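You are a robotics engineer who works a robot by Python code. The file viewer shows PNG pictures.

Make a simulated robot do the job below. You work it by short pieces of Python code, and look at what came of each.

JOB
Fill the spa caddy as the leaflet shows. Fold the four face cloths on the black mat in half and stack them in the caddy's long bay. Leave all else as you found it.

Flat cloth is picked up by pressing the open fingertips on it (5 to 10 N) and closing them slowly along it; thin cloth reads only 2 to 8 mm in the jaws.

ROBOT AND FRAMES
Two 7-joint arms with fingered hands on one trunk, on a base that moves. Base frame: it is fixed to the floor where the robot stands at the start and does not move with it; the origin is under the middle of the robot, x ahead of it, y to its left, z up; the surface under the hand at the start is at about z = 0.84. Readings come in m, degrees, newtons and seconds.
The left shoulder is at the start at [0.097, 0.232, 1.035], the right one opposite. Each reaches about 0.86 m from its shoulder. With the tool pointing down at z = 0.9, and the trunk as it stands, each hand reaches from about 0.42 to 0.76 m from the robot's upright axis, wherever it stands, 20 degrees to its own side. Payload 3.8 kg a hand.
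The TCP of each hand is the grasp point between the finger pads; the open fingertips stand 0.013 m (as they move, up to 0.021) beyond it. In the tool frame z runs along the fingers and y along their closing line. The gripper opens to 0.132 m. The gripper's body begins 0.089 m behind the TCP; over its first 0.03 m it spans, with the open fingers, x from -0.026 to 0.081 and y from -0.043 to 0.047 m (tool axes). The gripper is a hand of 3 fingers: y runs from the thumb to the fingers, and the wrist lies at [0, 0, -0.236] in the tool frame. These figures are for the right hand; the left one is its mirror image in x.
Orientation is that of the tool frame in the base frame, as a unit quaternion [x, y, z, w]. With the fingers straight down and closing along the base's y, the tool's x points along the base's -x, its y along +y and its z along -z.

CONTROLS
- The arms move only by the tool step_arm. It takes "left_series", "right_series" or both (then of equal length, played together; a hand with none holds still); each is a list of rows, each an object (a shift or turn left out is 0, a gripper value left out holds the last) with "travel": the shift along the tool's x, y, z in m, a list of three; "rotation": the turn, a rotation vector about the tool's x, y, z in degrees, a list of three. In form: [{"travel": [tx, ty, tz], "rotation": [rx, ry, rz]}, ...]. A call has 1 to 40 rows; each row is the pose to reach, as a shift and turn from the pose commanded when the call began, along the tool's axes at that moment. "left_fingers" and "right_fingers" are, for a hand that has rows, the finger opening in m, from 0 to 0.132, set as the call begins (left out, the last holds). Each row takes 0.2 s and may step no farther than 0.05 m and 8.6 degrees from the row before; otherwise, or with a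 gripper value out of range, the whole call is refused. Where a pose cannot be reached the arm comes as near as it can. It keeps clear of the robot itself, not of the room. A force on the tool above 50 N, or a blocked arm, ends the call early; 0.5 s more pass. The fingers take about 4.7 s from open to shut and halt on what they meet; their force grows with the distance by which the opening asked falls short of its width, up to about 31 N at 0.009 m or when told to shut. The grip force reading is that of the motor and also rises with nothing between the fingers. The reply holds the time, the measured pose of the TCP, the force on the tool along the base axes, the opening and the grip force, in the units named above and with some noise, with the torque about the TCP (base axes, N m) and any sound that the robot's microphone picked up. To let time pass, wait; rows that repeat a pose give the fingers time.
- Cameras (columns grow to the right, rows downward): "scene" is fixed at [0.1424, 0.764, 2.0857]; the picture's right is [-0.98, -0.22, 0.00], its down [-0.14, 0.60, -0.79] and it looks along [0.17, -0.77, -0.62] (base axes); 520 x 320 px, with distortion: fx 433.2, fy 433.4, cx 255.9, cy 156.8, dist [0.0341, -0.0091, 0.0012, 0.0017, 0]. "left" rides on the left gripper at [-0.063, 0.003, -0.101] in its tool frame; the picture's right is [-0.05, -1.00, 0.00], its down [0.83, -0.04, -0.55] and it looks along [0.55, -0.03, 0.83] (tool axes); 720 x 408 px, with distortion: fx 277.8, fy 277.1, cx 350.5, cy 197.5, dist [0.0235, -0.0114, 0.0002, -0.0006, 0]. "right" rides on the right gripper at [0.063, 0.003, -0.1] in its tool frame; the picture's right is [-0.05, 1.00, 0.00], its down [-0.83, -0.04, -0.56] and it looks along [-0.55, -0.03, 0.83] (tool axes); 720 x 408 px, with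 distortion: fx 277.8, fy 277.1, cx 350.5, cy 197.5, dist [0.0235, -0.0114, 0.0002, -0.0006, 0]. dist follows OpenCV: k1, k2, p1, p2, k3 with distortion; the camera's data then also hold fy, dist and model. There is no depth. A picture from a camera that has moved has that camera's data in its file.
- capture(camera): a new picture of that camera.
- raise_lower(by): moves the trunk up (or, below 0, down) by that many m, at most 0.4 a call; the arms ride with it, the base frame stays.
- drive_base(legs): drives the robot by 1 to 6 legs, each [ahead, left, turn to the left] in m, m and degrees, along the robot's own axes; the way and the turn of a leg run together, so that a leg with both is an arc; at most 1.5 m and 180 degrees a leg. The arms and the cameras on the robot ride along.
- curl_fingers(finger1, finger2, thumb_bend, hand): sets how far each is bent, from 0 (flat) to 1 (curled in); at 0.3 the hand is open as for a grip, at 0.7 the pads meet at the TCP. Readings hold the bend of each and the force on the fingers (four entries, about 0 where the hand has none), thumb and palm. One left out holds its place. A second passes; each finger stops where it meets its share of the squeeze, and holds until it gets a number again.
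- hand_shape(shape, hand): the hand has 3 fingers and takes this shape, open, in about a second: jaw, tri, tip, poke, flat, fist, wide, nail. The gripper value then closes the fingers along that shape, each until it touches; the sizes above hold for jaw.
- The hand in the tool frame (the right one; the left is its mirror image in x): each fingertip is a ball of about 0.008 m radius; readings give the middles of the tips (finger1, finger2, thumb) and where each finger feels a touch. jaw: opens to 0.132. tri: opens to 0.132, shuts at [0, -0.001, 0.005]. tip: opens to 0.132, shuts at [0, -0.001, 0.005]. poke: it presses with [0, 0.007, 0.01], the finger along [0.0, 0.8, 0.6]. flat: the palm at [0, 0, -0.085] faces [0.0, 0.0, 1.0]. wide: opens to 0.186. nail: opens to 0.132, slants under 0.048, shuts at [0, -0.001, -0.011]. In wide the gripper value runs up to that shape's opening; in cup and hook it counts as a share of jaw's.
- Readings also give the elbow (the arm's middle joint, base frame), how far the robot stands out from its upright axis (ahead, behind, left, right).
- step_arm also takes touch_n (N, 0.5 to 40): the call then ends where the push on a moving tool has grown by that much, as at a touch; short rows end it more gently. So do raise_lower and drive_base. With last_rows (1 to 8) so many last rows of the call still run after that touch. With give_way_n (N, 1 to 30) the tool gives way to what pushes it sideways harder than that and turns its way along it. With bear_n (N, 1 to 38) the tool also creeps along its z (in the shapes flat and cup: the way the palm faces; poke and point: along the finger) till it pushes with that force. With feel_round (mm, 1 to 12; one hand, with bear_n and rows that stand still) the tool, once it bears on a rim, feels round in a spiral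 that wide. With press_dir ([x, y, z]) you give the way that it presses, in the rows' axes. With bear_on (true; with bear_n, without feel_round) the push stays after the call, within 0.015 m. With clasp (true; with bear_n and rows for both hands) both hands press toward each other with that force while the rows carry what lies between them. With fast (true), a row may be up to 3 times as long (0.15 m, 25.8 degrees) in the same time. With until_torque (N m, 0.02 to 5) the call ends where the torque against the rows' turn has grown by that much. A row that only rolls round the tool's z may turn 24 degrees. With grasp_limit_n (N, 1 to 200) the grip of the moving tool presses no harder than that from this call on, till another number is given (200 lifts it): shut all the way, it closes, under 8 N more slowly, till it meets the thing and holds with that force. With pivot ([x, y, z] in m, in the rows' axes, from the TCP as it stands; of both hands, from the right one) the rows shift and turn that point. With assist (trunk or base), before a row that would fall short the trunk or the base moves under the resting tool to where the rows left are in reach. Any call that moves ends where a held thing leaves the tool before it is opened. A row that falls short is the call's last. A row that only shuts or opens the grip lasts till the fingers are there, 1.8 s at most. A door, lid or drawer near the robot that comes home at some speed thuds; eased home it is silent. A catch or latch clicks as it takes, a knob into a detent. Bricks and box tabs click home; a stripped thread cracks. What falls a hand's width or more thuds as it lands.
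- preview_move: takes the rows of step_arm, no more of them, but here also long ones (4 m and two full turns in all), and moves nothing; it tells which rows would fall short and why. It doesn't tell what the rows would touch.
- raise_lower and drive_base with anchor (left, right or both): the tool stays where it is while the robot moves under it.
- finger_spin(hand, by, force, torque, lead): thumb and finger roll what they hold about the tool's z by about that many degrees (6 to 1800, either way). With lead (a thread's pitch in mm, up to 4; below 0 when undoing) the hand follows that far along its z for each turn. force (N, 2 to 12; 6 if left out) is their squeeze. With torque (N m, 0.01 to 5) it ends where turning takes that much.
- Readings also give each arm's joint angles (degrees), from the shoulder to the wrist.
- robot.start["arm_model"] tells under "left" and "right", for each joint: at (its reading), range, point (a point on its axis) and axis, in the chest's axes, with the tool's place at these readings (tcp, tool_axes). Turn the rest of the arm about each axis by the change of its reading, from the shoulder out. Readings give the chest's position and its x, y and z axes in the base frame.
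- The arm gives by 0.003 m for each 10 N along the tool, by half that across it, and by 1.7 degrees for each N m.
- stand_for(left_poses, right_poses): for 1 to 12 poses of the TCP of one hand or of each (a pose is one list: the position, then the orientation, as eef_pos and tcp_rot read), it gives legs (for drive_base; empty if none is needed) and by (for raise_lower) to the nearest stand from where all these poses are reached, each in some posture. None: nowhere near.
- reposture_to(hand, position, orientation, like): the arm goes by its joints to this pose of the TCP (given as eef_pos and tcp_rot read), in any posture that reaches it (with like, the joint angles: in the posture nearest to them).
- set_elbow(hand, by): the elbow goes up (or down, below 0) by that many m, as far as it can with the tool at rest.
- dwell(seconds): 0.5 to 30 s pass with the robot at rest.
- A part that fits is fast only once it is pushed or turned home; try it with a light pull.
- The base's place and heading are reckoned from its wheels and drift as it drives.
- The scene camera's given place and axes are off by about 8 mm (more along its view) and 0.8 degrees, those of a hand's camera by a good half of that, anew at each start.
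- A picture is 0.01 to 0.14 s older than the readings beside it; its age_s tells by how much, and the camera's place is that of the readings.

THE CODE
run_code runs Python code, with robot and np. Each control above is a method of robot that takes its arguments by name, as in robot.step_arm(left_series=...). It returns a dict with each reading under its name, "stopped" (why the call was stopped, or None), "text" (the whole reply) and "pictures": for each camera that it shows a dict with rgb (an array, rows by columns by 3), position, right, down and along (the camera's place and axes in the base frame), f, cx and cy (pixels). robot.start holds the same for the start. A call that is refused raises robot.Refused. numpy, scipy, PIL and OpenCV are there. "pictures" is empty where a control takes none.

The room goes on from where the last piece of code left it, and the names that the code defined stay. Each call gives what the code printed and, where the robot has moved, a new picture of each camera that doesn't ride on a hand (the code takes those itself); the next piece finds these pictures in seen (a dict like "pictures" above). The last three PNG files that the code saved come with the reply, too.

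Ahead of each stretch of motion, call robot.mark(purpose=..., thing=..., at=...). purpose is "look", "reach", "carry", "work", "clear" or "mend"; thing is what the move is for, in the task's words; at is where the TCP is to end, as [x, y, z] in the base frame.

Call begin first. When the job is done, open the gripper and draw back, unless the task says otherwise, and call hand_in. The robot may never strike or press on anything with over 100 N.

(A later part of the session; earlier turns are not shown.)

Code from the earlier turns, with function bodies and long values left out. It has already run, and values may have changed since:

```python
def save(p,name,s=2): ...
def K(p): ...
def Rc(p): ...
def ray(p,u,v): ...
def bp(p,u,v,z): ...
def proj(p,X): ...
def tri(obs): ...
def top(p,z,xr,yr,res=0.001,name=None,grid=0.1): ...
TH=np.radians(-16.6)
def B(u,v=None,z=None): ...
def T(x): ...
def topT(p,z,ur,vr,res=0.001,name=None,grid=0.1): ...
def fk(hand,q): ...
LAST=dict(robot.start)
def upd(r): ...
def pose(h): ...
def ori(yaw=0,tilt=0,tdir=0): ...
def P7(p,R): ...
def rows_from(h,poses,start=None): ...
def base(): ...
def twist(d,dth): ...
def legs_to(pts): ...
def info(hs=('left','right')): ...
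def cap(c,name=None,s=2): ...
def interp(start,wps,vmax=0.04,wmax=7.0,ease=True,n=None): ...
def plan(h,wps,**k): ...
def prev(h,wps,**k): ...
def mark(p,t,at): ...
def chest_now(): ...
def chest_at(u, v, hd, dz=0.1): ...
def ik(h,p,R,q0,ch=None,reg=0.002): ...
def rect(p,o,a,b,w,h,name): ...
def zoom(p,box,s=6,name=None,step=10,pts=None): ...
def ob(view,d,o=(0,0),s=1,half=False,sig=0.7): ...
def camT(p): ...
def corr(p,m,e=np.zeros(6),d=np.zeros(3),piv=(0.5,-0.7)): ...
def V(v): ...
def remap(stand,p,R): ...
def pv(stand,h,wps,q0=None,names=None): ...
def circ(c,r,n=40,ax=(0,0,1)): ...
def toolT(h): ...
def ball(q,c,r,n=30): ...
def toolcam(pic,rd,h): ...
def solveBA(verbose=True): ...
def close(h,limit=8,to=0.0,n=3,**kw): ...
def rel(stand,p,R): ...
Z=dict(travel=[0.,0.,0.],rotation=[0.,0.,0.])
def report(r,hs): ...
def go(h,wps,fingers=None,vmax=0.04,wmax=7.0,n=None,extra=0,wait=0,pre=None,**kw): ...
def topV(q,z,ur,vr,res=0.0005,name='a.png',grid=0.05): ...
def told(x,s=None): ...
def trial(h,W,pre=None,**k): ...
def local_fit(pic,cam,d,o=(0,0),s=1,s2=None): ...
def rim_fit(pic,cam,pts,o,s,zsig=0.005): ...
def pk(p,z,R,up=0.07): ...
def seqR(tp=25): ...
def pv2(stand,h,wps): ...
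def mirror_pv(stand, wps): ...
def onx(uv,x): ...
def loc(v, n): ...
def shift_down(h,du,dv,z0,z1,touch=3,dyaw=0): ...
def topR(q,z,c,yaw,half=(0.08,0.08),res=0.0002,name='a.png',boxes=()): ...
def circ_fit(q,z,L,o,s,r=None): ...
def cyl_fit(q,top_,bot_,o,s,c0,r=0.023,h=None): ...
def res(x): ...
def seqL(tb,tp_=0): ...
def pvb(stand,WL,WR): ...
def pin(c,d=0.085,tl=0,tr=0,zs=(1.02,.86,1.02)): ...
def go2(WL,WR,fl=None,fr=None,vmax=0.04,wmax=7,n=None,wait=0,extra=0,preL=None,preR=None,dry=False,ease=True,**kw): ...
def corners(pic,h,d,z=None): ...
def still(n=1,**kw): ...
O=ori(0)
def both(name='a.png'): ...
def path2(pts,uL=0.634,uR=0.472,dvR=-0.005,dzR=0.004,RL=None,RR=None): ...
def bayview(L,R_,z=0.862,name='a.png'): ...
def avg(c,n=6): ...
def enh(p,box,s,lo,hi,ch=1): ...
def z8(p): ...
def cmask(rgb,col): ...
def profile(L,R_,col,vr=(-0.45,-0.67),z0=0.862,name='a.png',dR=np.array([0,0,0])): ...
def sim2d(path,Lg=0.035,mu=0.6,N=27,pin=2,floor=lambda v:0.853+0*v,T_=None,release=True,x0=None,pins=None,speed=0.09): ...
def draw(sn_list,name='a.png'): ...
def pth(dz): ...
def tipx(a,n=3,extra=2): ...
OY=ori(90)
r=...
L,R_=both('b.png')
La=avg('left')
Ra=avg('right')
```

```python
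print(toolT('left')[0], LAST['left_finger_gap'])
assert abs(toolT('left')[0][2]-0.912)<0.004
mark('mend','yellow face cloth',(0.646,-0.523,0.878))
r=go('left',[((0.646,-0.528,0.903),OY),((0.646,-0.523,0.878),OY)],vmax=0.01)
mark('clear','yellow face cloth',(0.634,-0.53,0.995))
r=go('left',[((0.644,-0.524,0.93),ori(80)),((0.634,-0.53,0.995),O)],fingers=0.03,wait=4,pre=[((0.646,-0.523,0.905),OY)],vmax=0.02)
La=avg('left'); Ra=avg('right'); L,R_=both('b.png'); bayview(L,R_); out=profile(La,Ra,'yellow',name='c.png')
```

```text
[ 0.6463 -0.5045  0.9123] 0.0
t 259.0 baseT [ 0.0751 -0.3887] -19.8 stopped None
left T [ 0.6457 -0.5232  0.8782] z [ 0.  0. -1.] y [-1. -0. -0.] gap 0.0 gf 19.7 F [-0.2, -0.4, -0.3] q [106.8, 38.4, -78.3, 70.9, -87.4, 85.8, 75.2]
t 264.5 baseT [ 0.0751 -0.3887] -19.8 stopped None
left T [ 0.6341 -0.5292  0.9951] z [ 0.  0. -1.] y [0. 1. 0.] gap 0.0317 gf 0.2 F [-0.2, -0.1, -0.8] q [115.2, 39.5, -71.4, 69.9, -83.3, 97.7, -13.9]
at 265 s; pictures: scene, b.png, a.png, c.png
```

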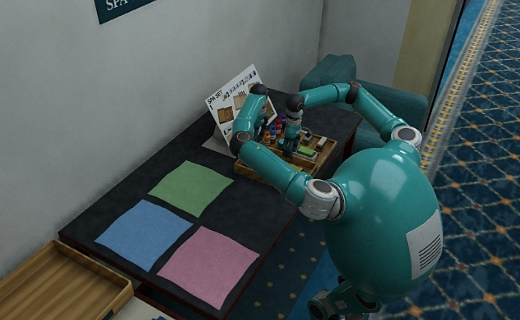

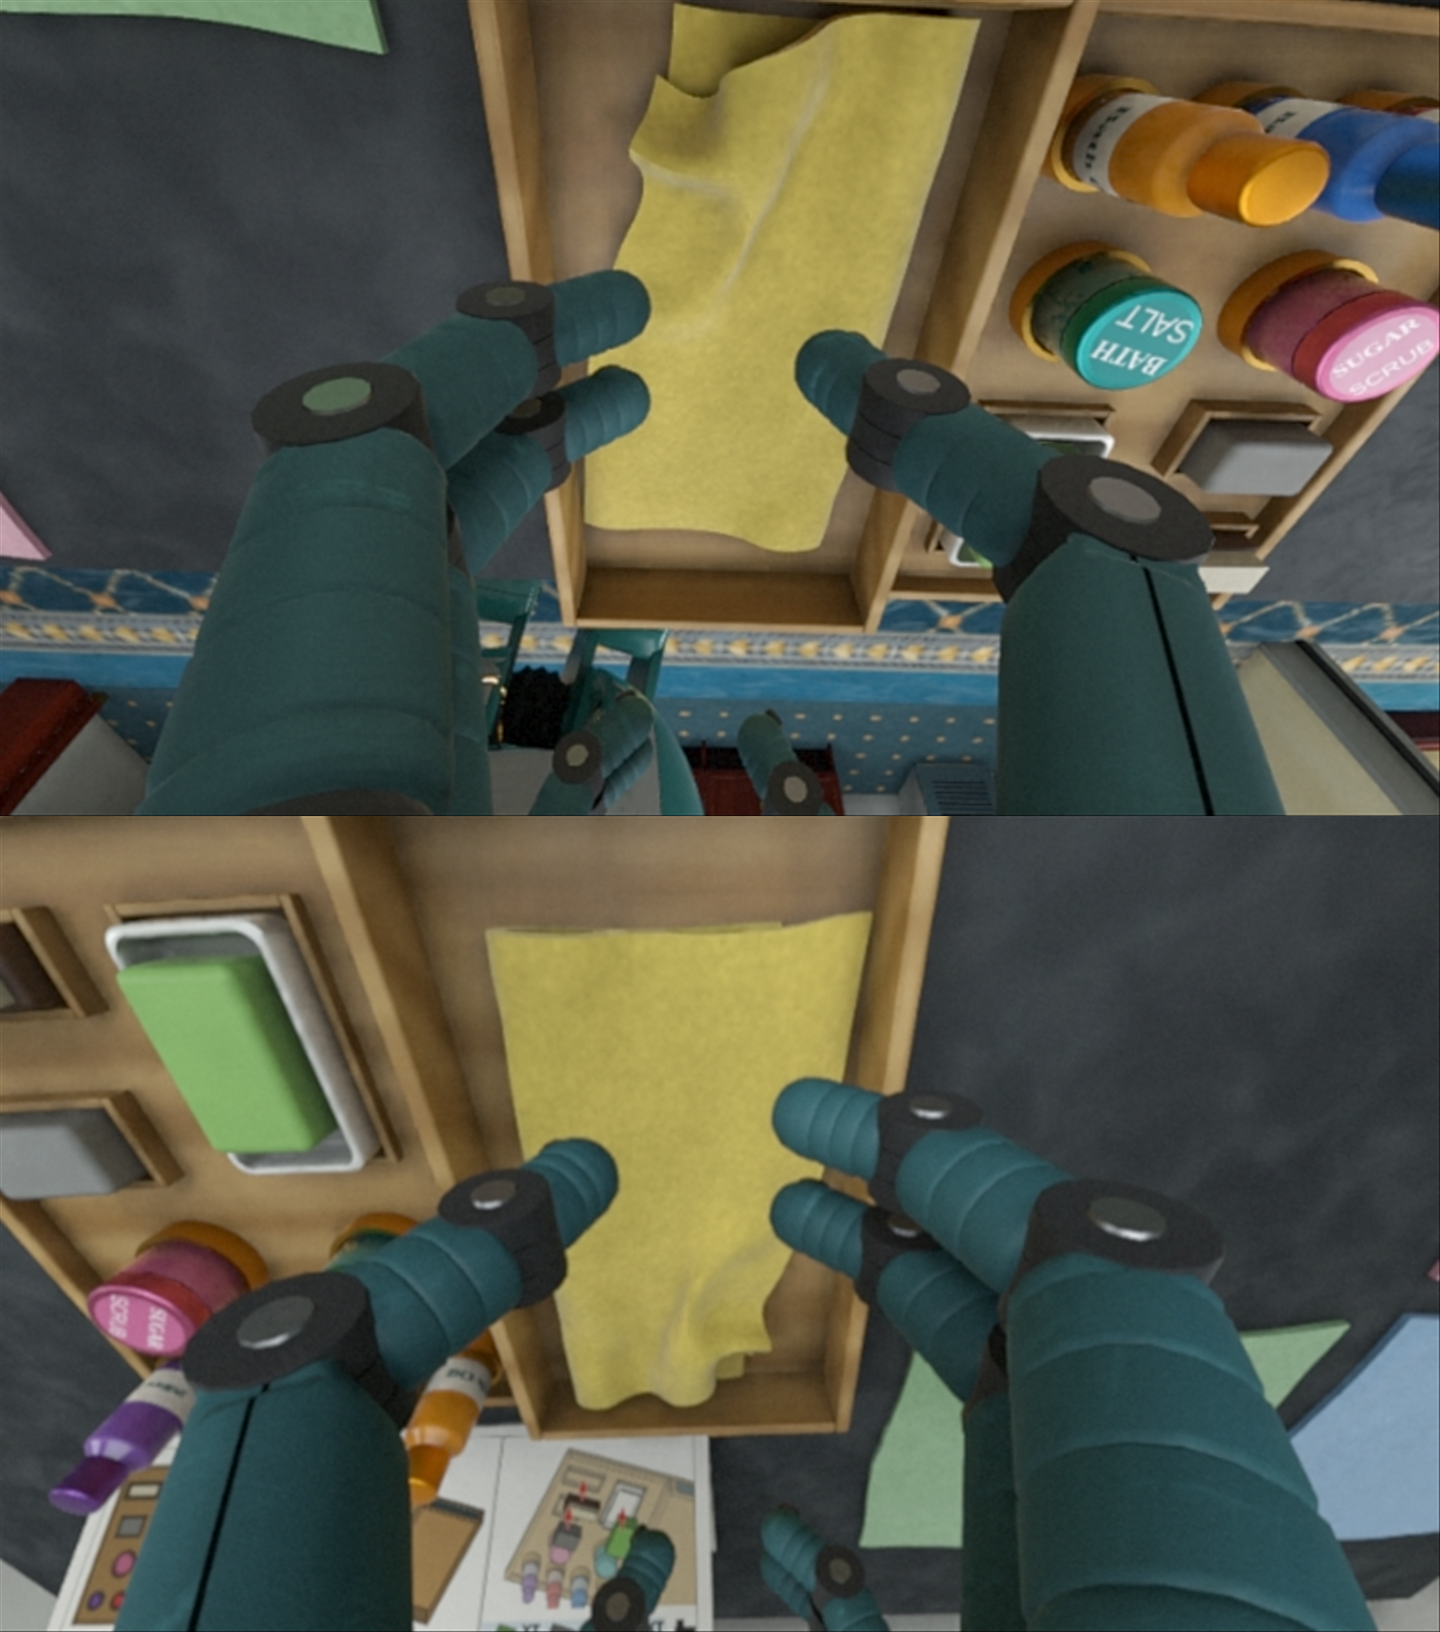

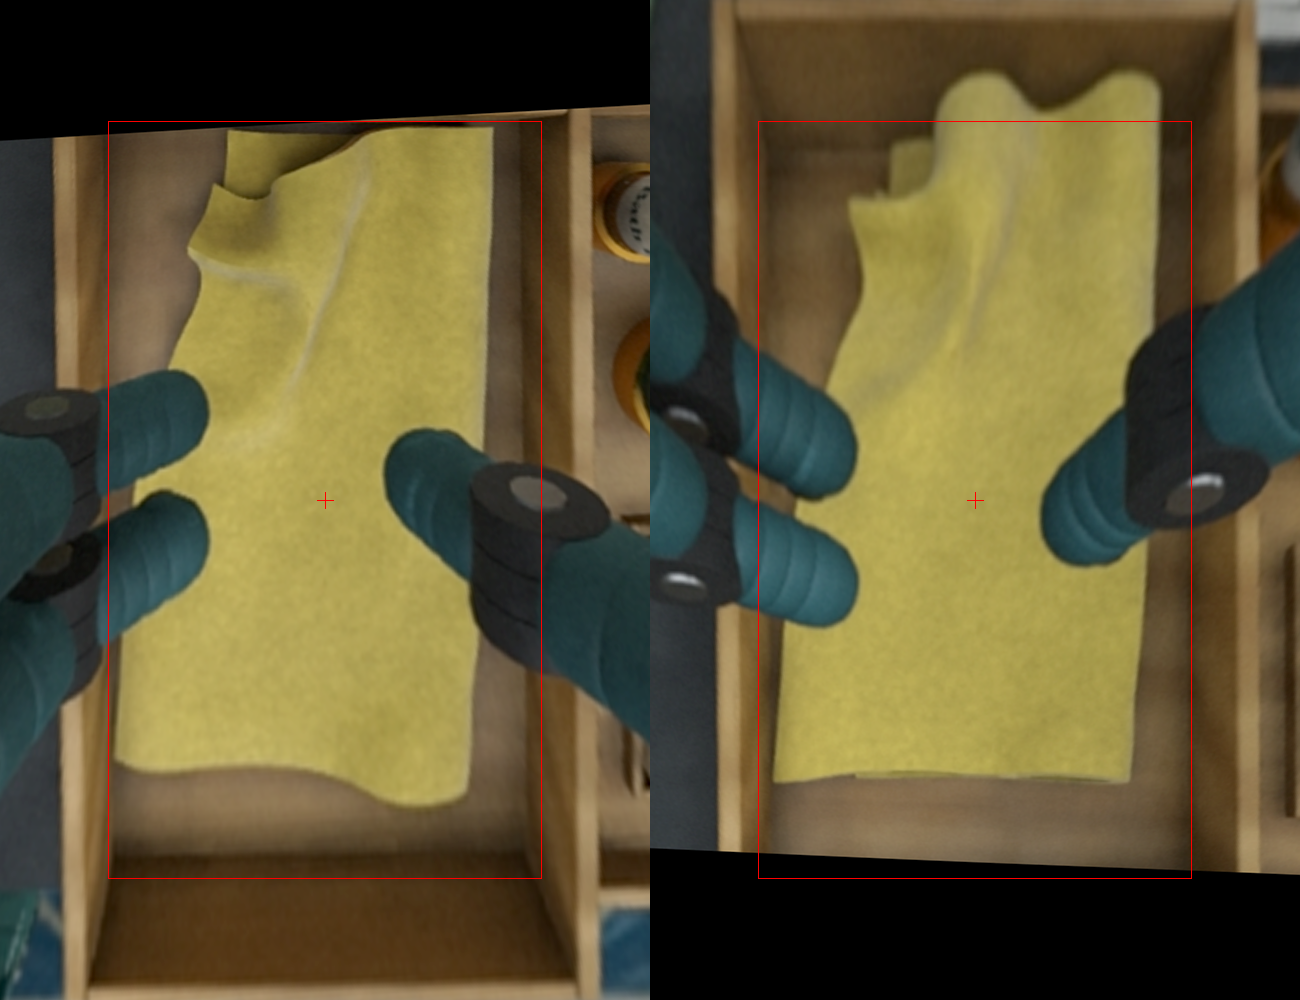

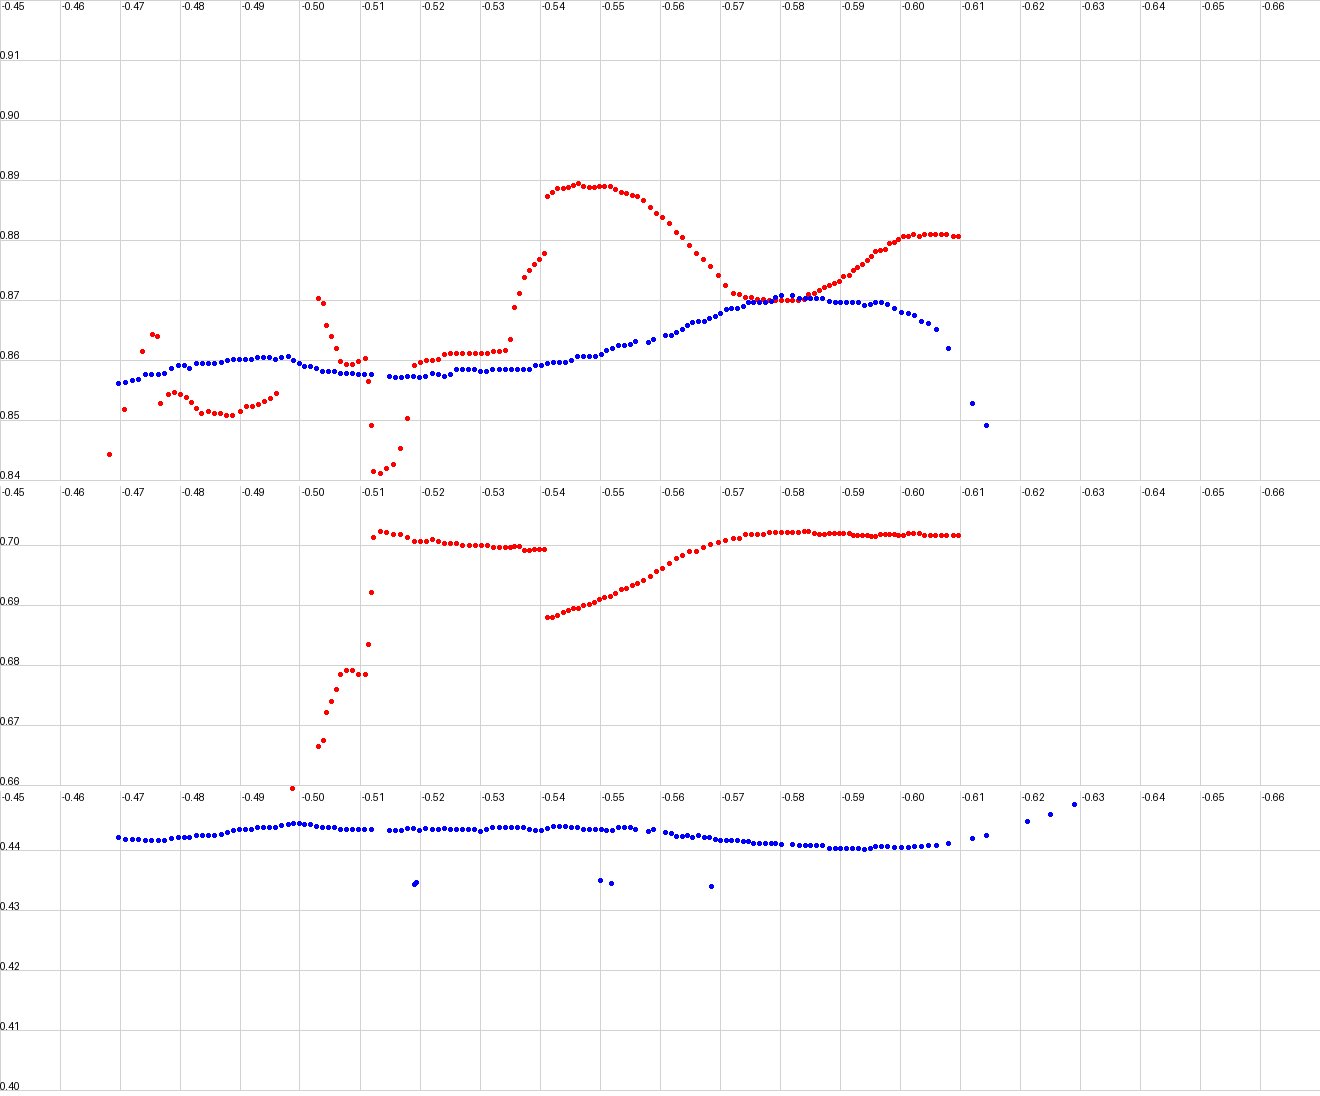

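```python
OYR=ori(-90)
mark('mend','yellow face cloth',(0.645,-0.487,0.878))
WL=[((0.640,-0.568,0.925),ori(80)),((0.645,-0.578,0.889),OY),((0.645,-0.55,0.883),OY),((0.645,-0.487,0.879),OY)]
WR=[((0.475,-0.51,0.96),ori(-60)),((0.478,-0.492,0.905),OYR)]
# left: turn and sink behind the ruck, then sweep; right: turn and sink meanwhile
sL=pose('left'); sR=pose('right')
pL=interp(sL,[(B(p),R) for p,R in WL[:2]],n=15); pL+=interp(pL[-1],[(B(p),R) for p,R in WL[2:]],n=9)
pR=interp(sR,[(B(p),R) for p,R in WR],n=24)
ser=dict(left_series=rows_from('left',pL,sL),right_series=rows_from('right',pR,sR))
t=robot.preview_move(**ser)['text']; print(t[:200]); assert 'would fall short' not in t
r=upd(robot.step_arm(**ser)); report(r,['left','right'])
L,R_=both('b.png'); bayview(L,R_,z=0.86); bayview(L,R_,z=0.889,name='c.png')
```

```text
every row is in reach
left fingertips at the last pose, as now bent (base frame): [[0.46, -0.633, 0.873], [0.453, -0.656, 0.873], [0.501, -0.658, 0.874]]
right fingertips at the last pose, as now bent
t 269.8 baseT [ 0.0751 -0.3887] -19.8 stopped None
left T [ 0.6443 -0.4877  0.8789] z [-0. -0. -1.] y [-1. -0.  0.] gap 0.0313 gf 0.1 F [-0.6, -1.0, -0.2] q [105.3, 45.1, -78.1, 78.6, -86.9, 85.0, 76.0]
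right T [ 0.4777 -0.4918  0.9049] z [-0.  0. -1.] y [ 1. -0. -0.] gap 0.0307 gf 0.0 F [0.1, 0.3, 0.4] q [112.5, 33.9, -78.1, 101.2, 94.7, -85.7, 71.4]
at 270 s; pictures: scene, b.png, a.png, c.png
```

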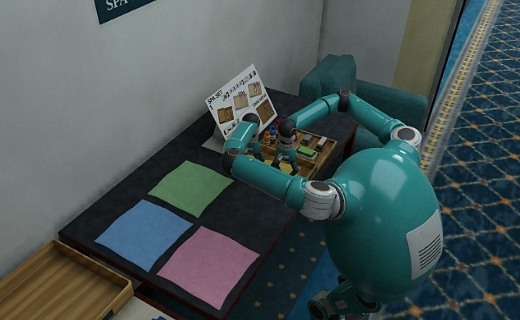

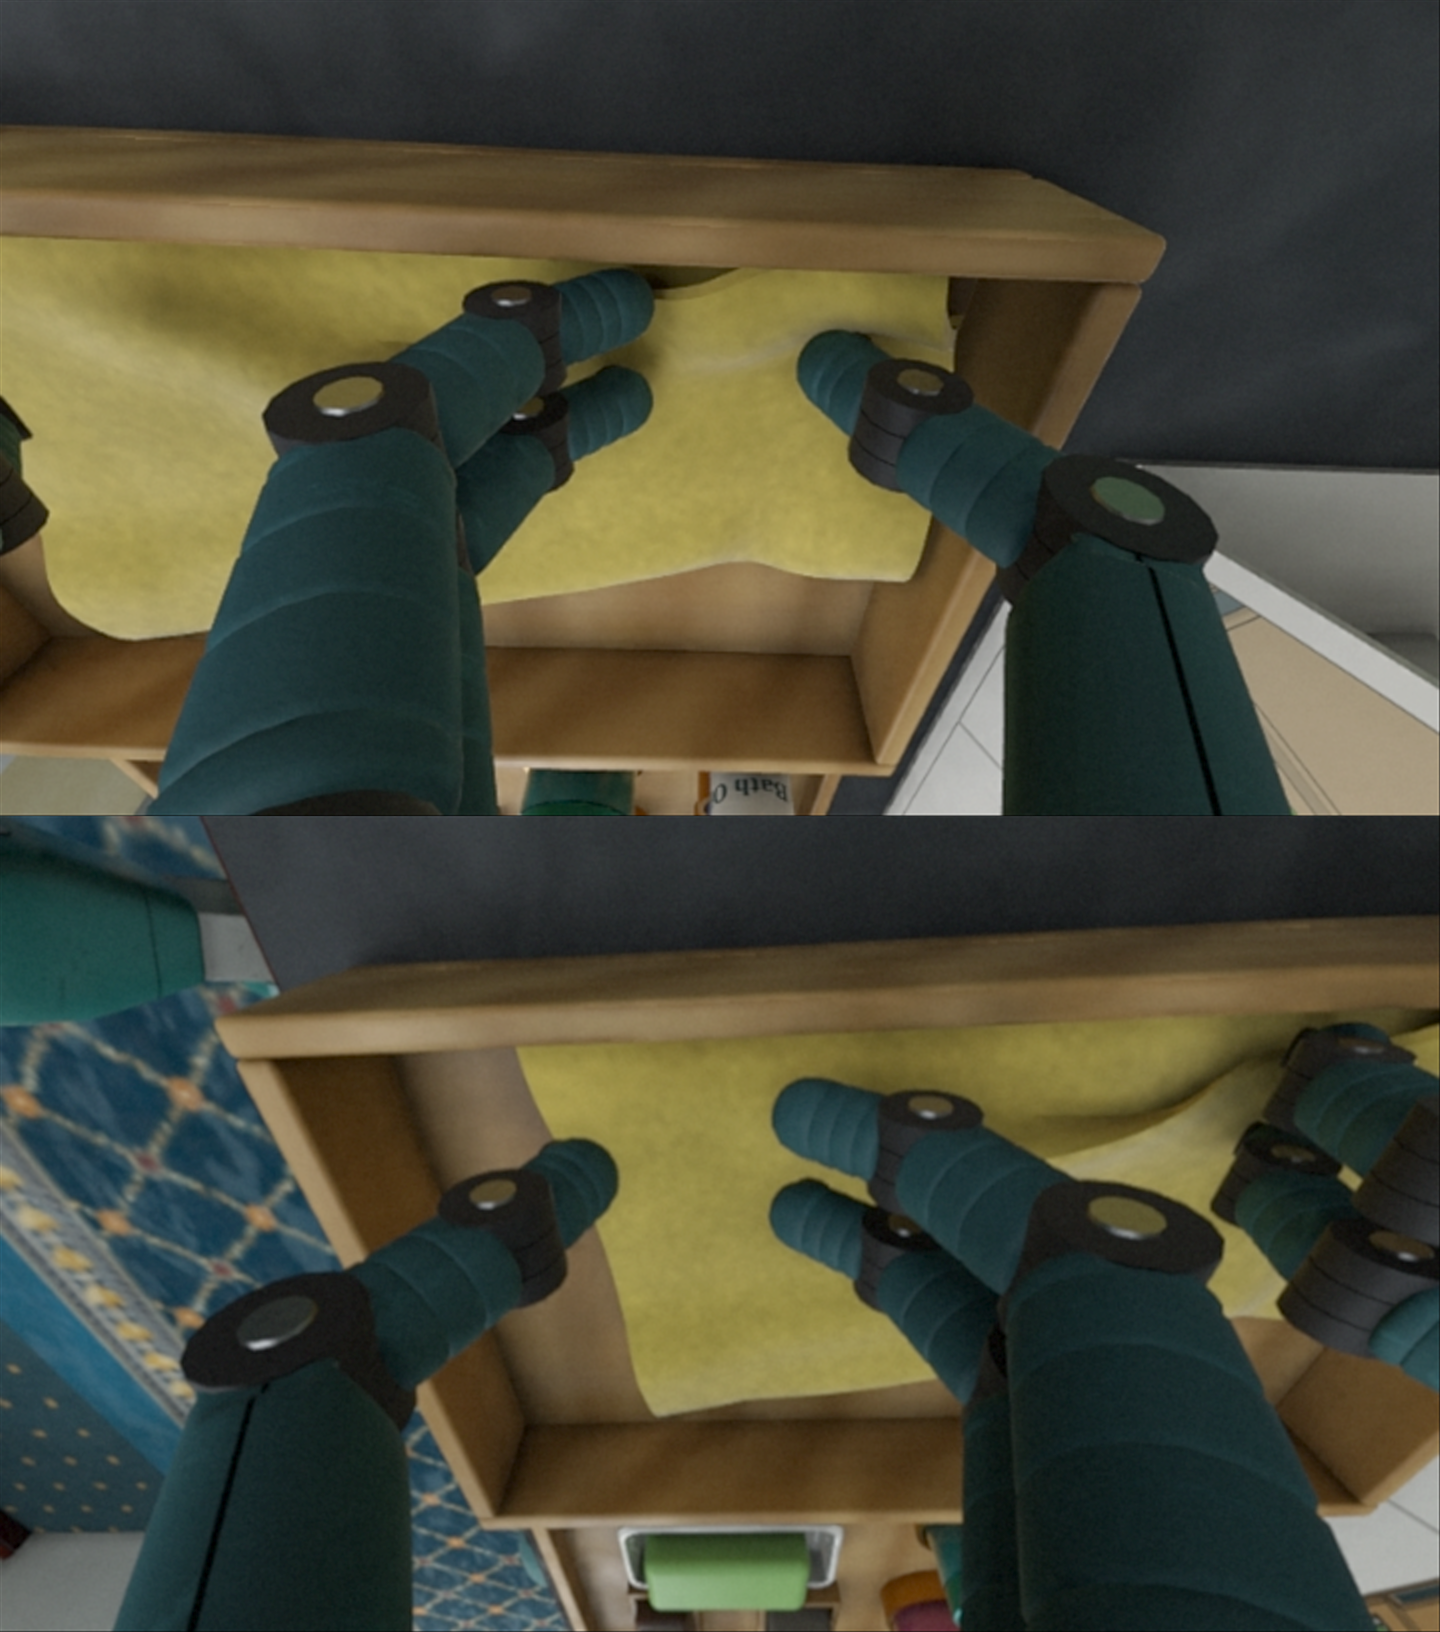

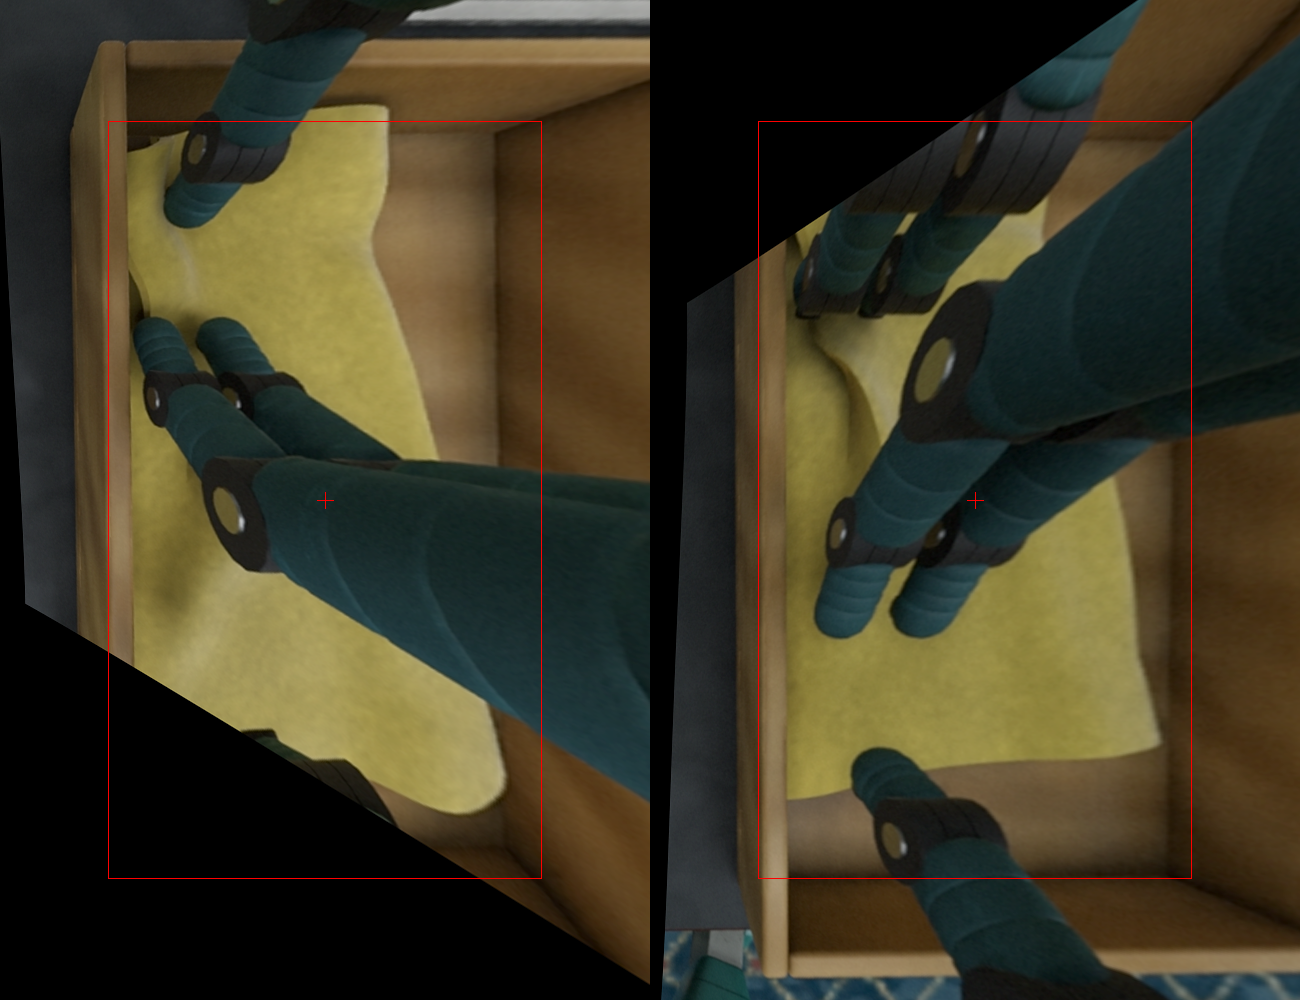

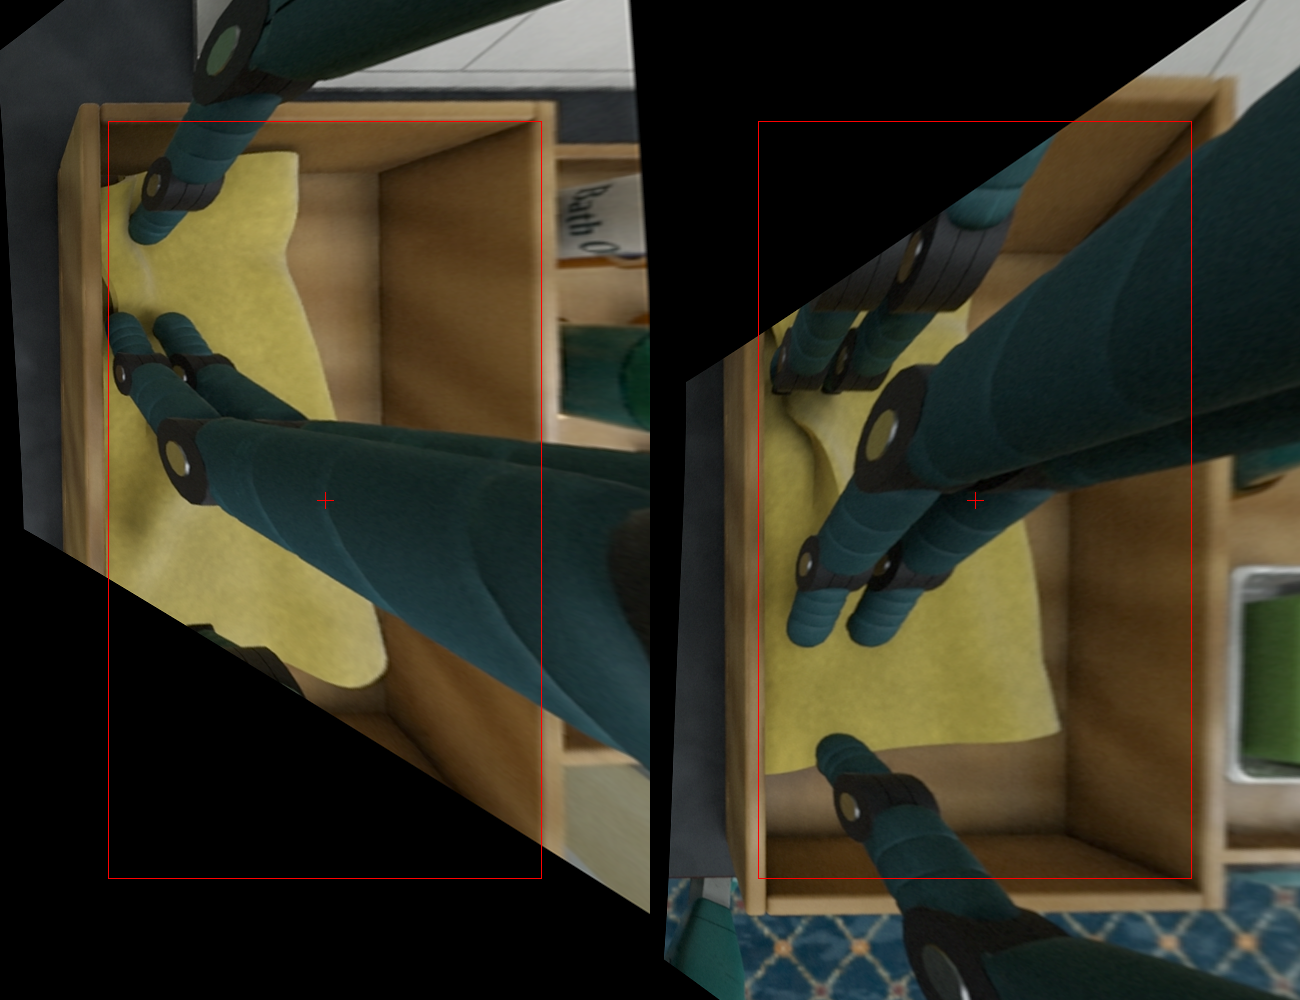

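```python
La=avg('left'); Ra=avg('right'); Sa=avg('scene')
zoom(z8(La),(260,110,520,310),5,name='a.png'); zoom(z8(Ra),(480,80,720,280),5,name='c.png')
for z in (0.857,0.865,0.875): corners(L,'left',{'bot?':(955,320),'topfar':(950,278),'arch':(700,290),'fold':(910,580)},z=z)
print(LAST['left_fingertips'])
```

```text
left bot? [ 0.6991 -0.4841  0.857 ]
left topfar [ 0.6947 -0.4737  0.857 ]
left arch [ 0.6374 -0.4799  0.857 ]
left fold [ 0.7135 -0.5796  0.857 ]
left bot? [ 0.6949 -0.4805  0.865 ]
left topfar [ 0.6907 -0.4708  0.865 ]
left arch [ 0.6373 -0.4765  0.865 ]
left fold [ 0.7083 -0.5697  0.865 ]
left bot? [ 0.6896 -0.476   0.875 ]
left topfar [ 0.6858 -0.4671  0.875 ]
left arch [ 0.6371 -0.4723  0.875 ]
left fold [ 0.7019 -0.5573  0.875 ]
[[-0.0119, 0.0229, 0.0051], [0.0122, 0.0235, 0.0051], [0.0002, -0.024, 0.0041]]
at 270 s; pictures: a.png, c.png
```

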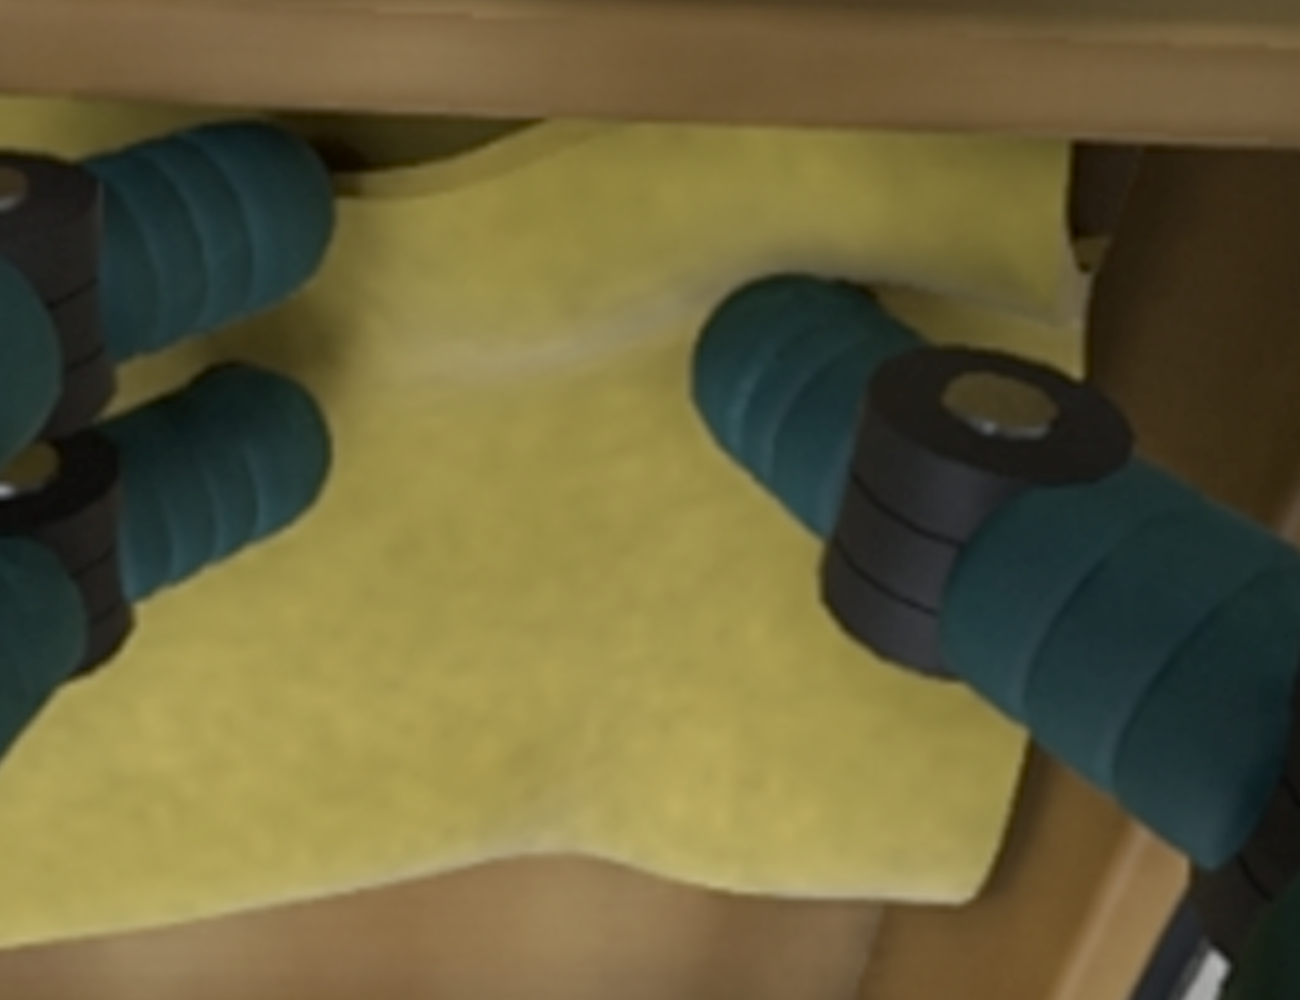

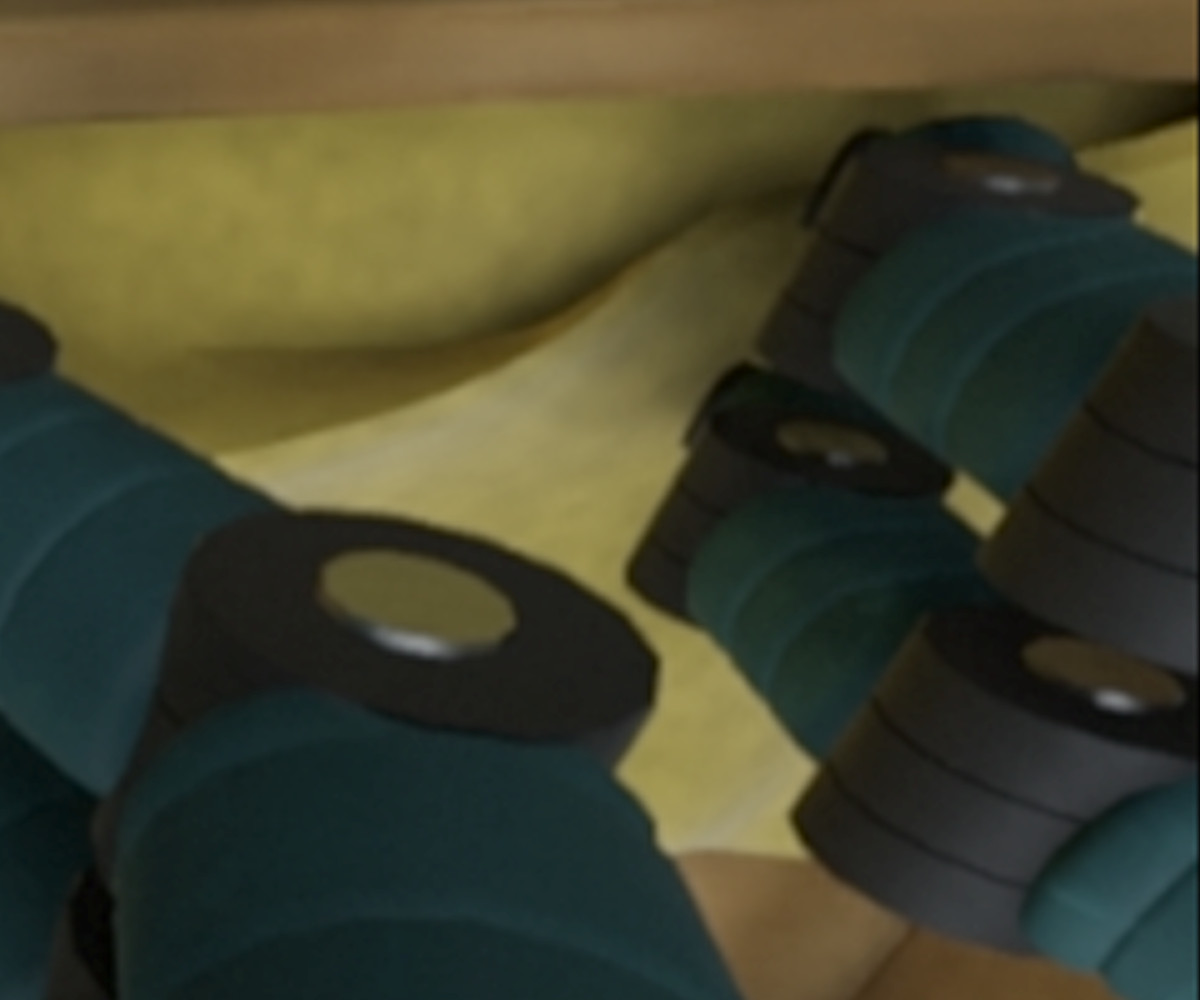

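```python
mark('mend','yellow face cloth',(0.478,-0.492,0.872))
r=go('right',[((0.478,-0.492,0.880),OYR)],vmax=0.01,touch_n=4)
if r['stopped'] is None:
    r=still(4,bear_n=6)
    r=still(8,left_fingers=0.0,right_fingers=0.0,bear_n=6,grasp_limit_n=20)
    WL,WR=path2([(-0.492,0.89),(-0.50,0.945)],uL=0.645,uR=0.478,RL=OY,RR=OYR)
    r=go2(WL,WR,vmax=0.016)
L,R_=both('b.png')
```

```text
t 271.3 baseT [ 0.0751 -0.3887] -19.8 stopped None
right T [ 0.4785 -0.4928  0.8807] z [ 0.   -0.01 -1.  ] y [1. 0. 0.] gap 0.0307 gf 0.0 F [-0.6, 0.4, 0.6] q [110.5, 33.0, -79.7, 101.1, 91.8, -84.3, 71.7]
t 272.3 baseT [ 0.0751 -0.3887] -19.8 stopped None
left T [ 0.6444 -0.4877  0.8736] z [-0. -0. -1.] y [-1. -0.  0.] gap 0.029 gf 0.0 F [-0.5, -0.4, 5.2] q [104.8, 44.8, -78.3, 78.3, -87.2, 84.6, 75.9]
right T [ 0.4779 -0.4926  0.8738] z [ 0.   -0.01 -1.  ] y [1. 0. 0.] gap 0.0307 gf 0.1 F [0.4, 0.7, 3.3] q [109.8, 32.8, -80.2, 101.1, 91.0, -83.8, 71.8]
t 275.7 baseT [ 0.0751 -0.3887] -19.8 stopped None
left T [ 0.6433 -0.489   0.8731] z [-0.01 -0.   -1.  ] y [-1.   -0.    0.01] gap 0.005 gf 20.0 F [-2.4, -0.1, 5.9] q [104.8, 44.7, -78.3, 78.3, -87.2, 84.6, 76.0]
right T [ 0.4788 -0.4916  0.8739] z [ 0. -0. -1.] y [1. 0. 0.] gap 0.0015 gf 19.8 F [2.0, 0.9, 6.1] q [109.8, 32.7, -80.1, 101.0, 90.8, -83.7, 71.7]
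t 277.6 baseT [ 0.0751 -0.3887] -19.8 stopped None
left T [ 0.6448 -0.4989  0.9413] z [-0. -0. -1.] y [-1. -0.  0.] gap 0.0046 gf 19.4 F [-3.2, 0.3, -0.4] q [110.9, 44.4, -75.8, 75.8, -83.5, 91.1, 75.5]
right T [ 0.4783 -0.5057  0.9473] z [-0.  0. -1.] y [ 1.  0. -0.] gap 0.0013 gf 19.9 F [2.4, 0.2, 0.1] q [114.7, 37.0, -74.2, 101.8, 98.2, -89.7, 69.6]
at 278 s; pictures: scene, b.png
```

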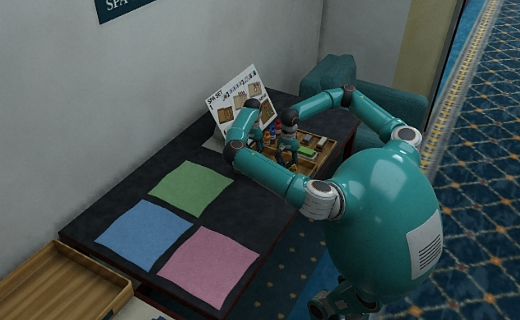

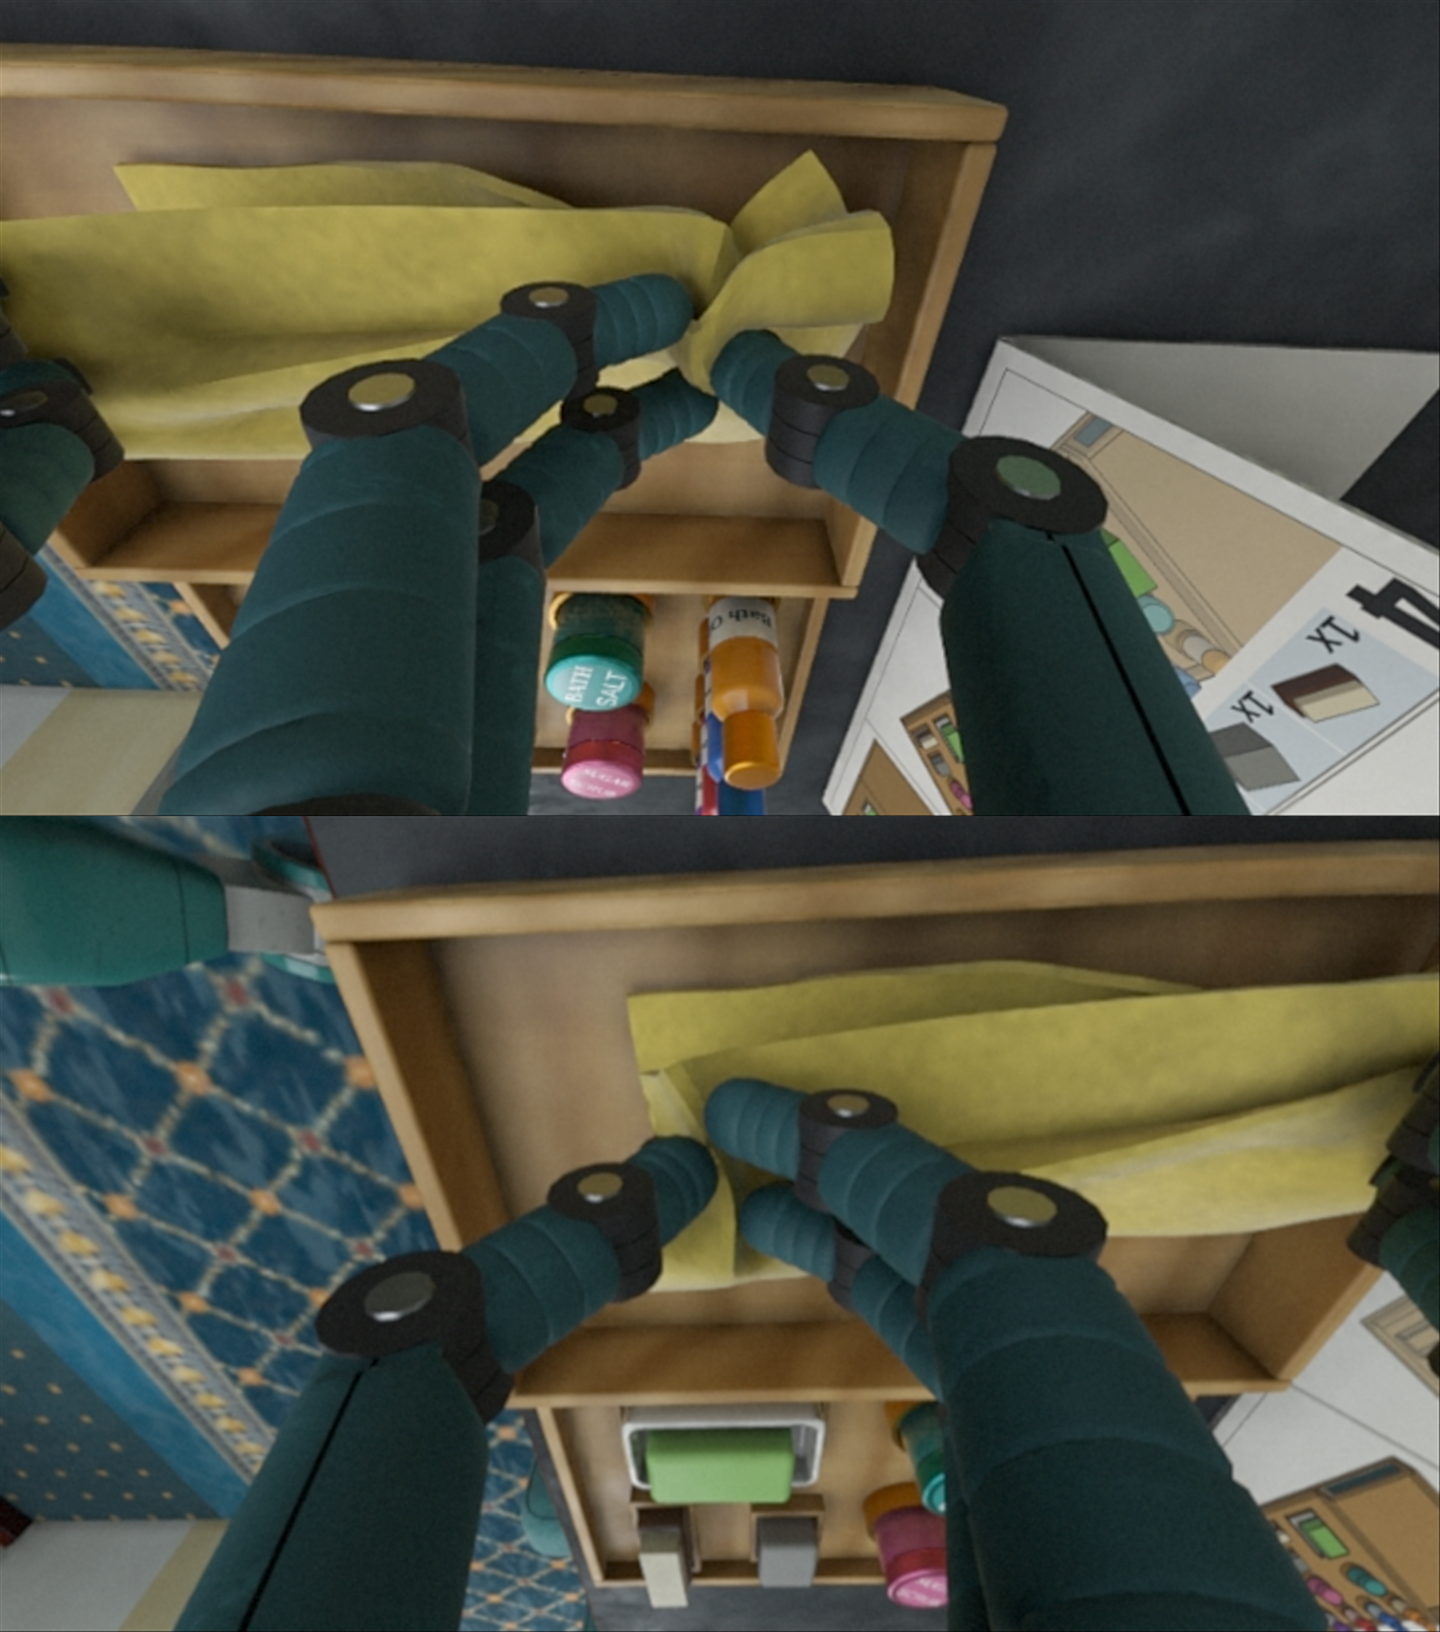

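```python
p,h=base(); st=(*T([p[0],p[1],0])[:2],h-np.degrees(TH))
for v in (-0.40,-0.35,-0.30,-0.25):
    WL,WR=path2([(-0.46,0.96),(v,0.90),(v,0.865)],uL=0.61,uR=0.45,RL=OY,RR=OYR)
    print(v,pvb(st,WL,WR))
La=avg('left'); zoom(z8(La),(200,50,470,230),5,name='a.png')
```

```text
-0.4 every row is in reach
-0.35 every row is in reach
-0.3 every row is in reach
-0.25 every row is in reach
at 278 s; pictures: scene, a.png
```

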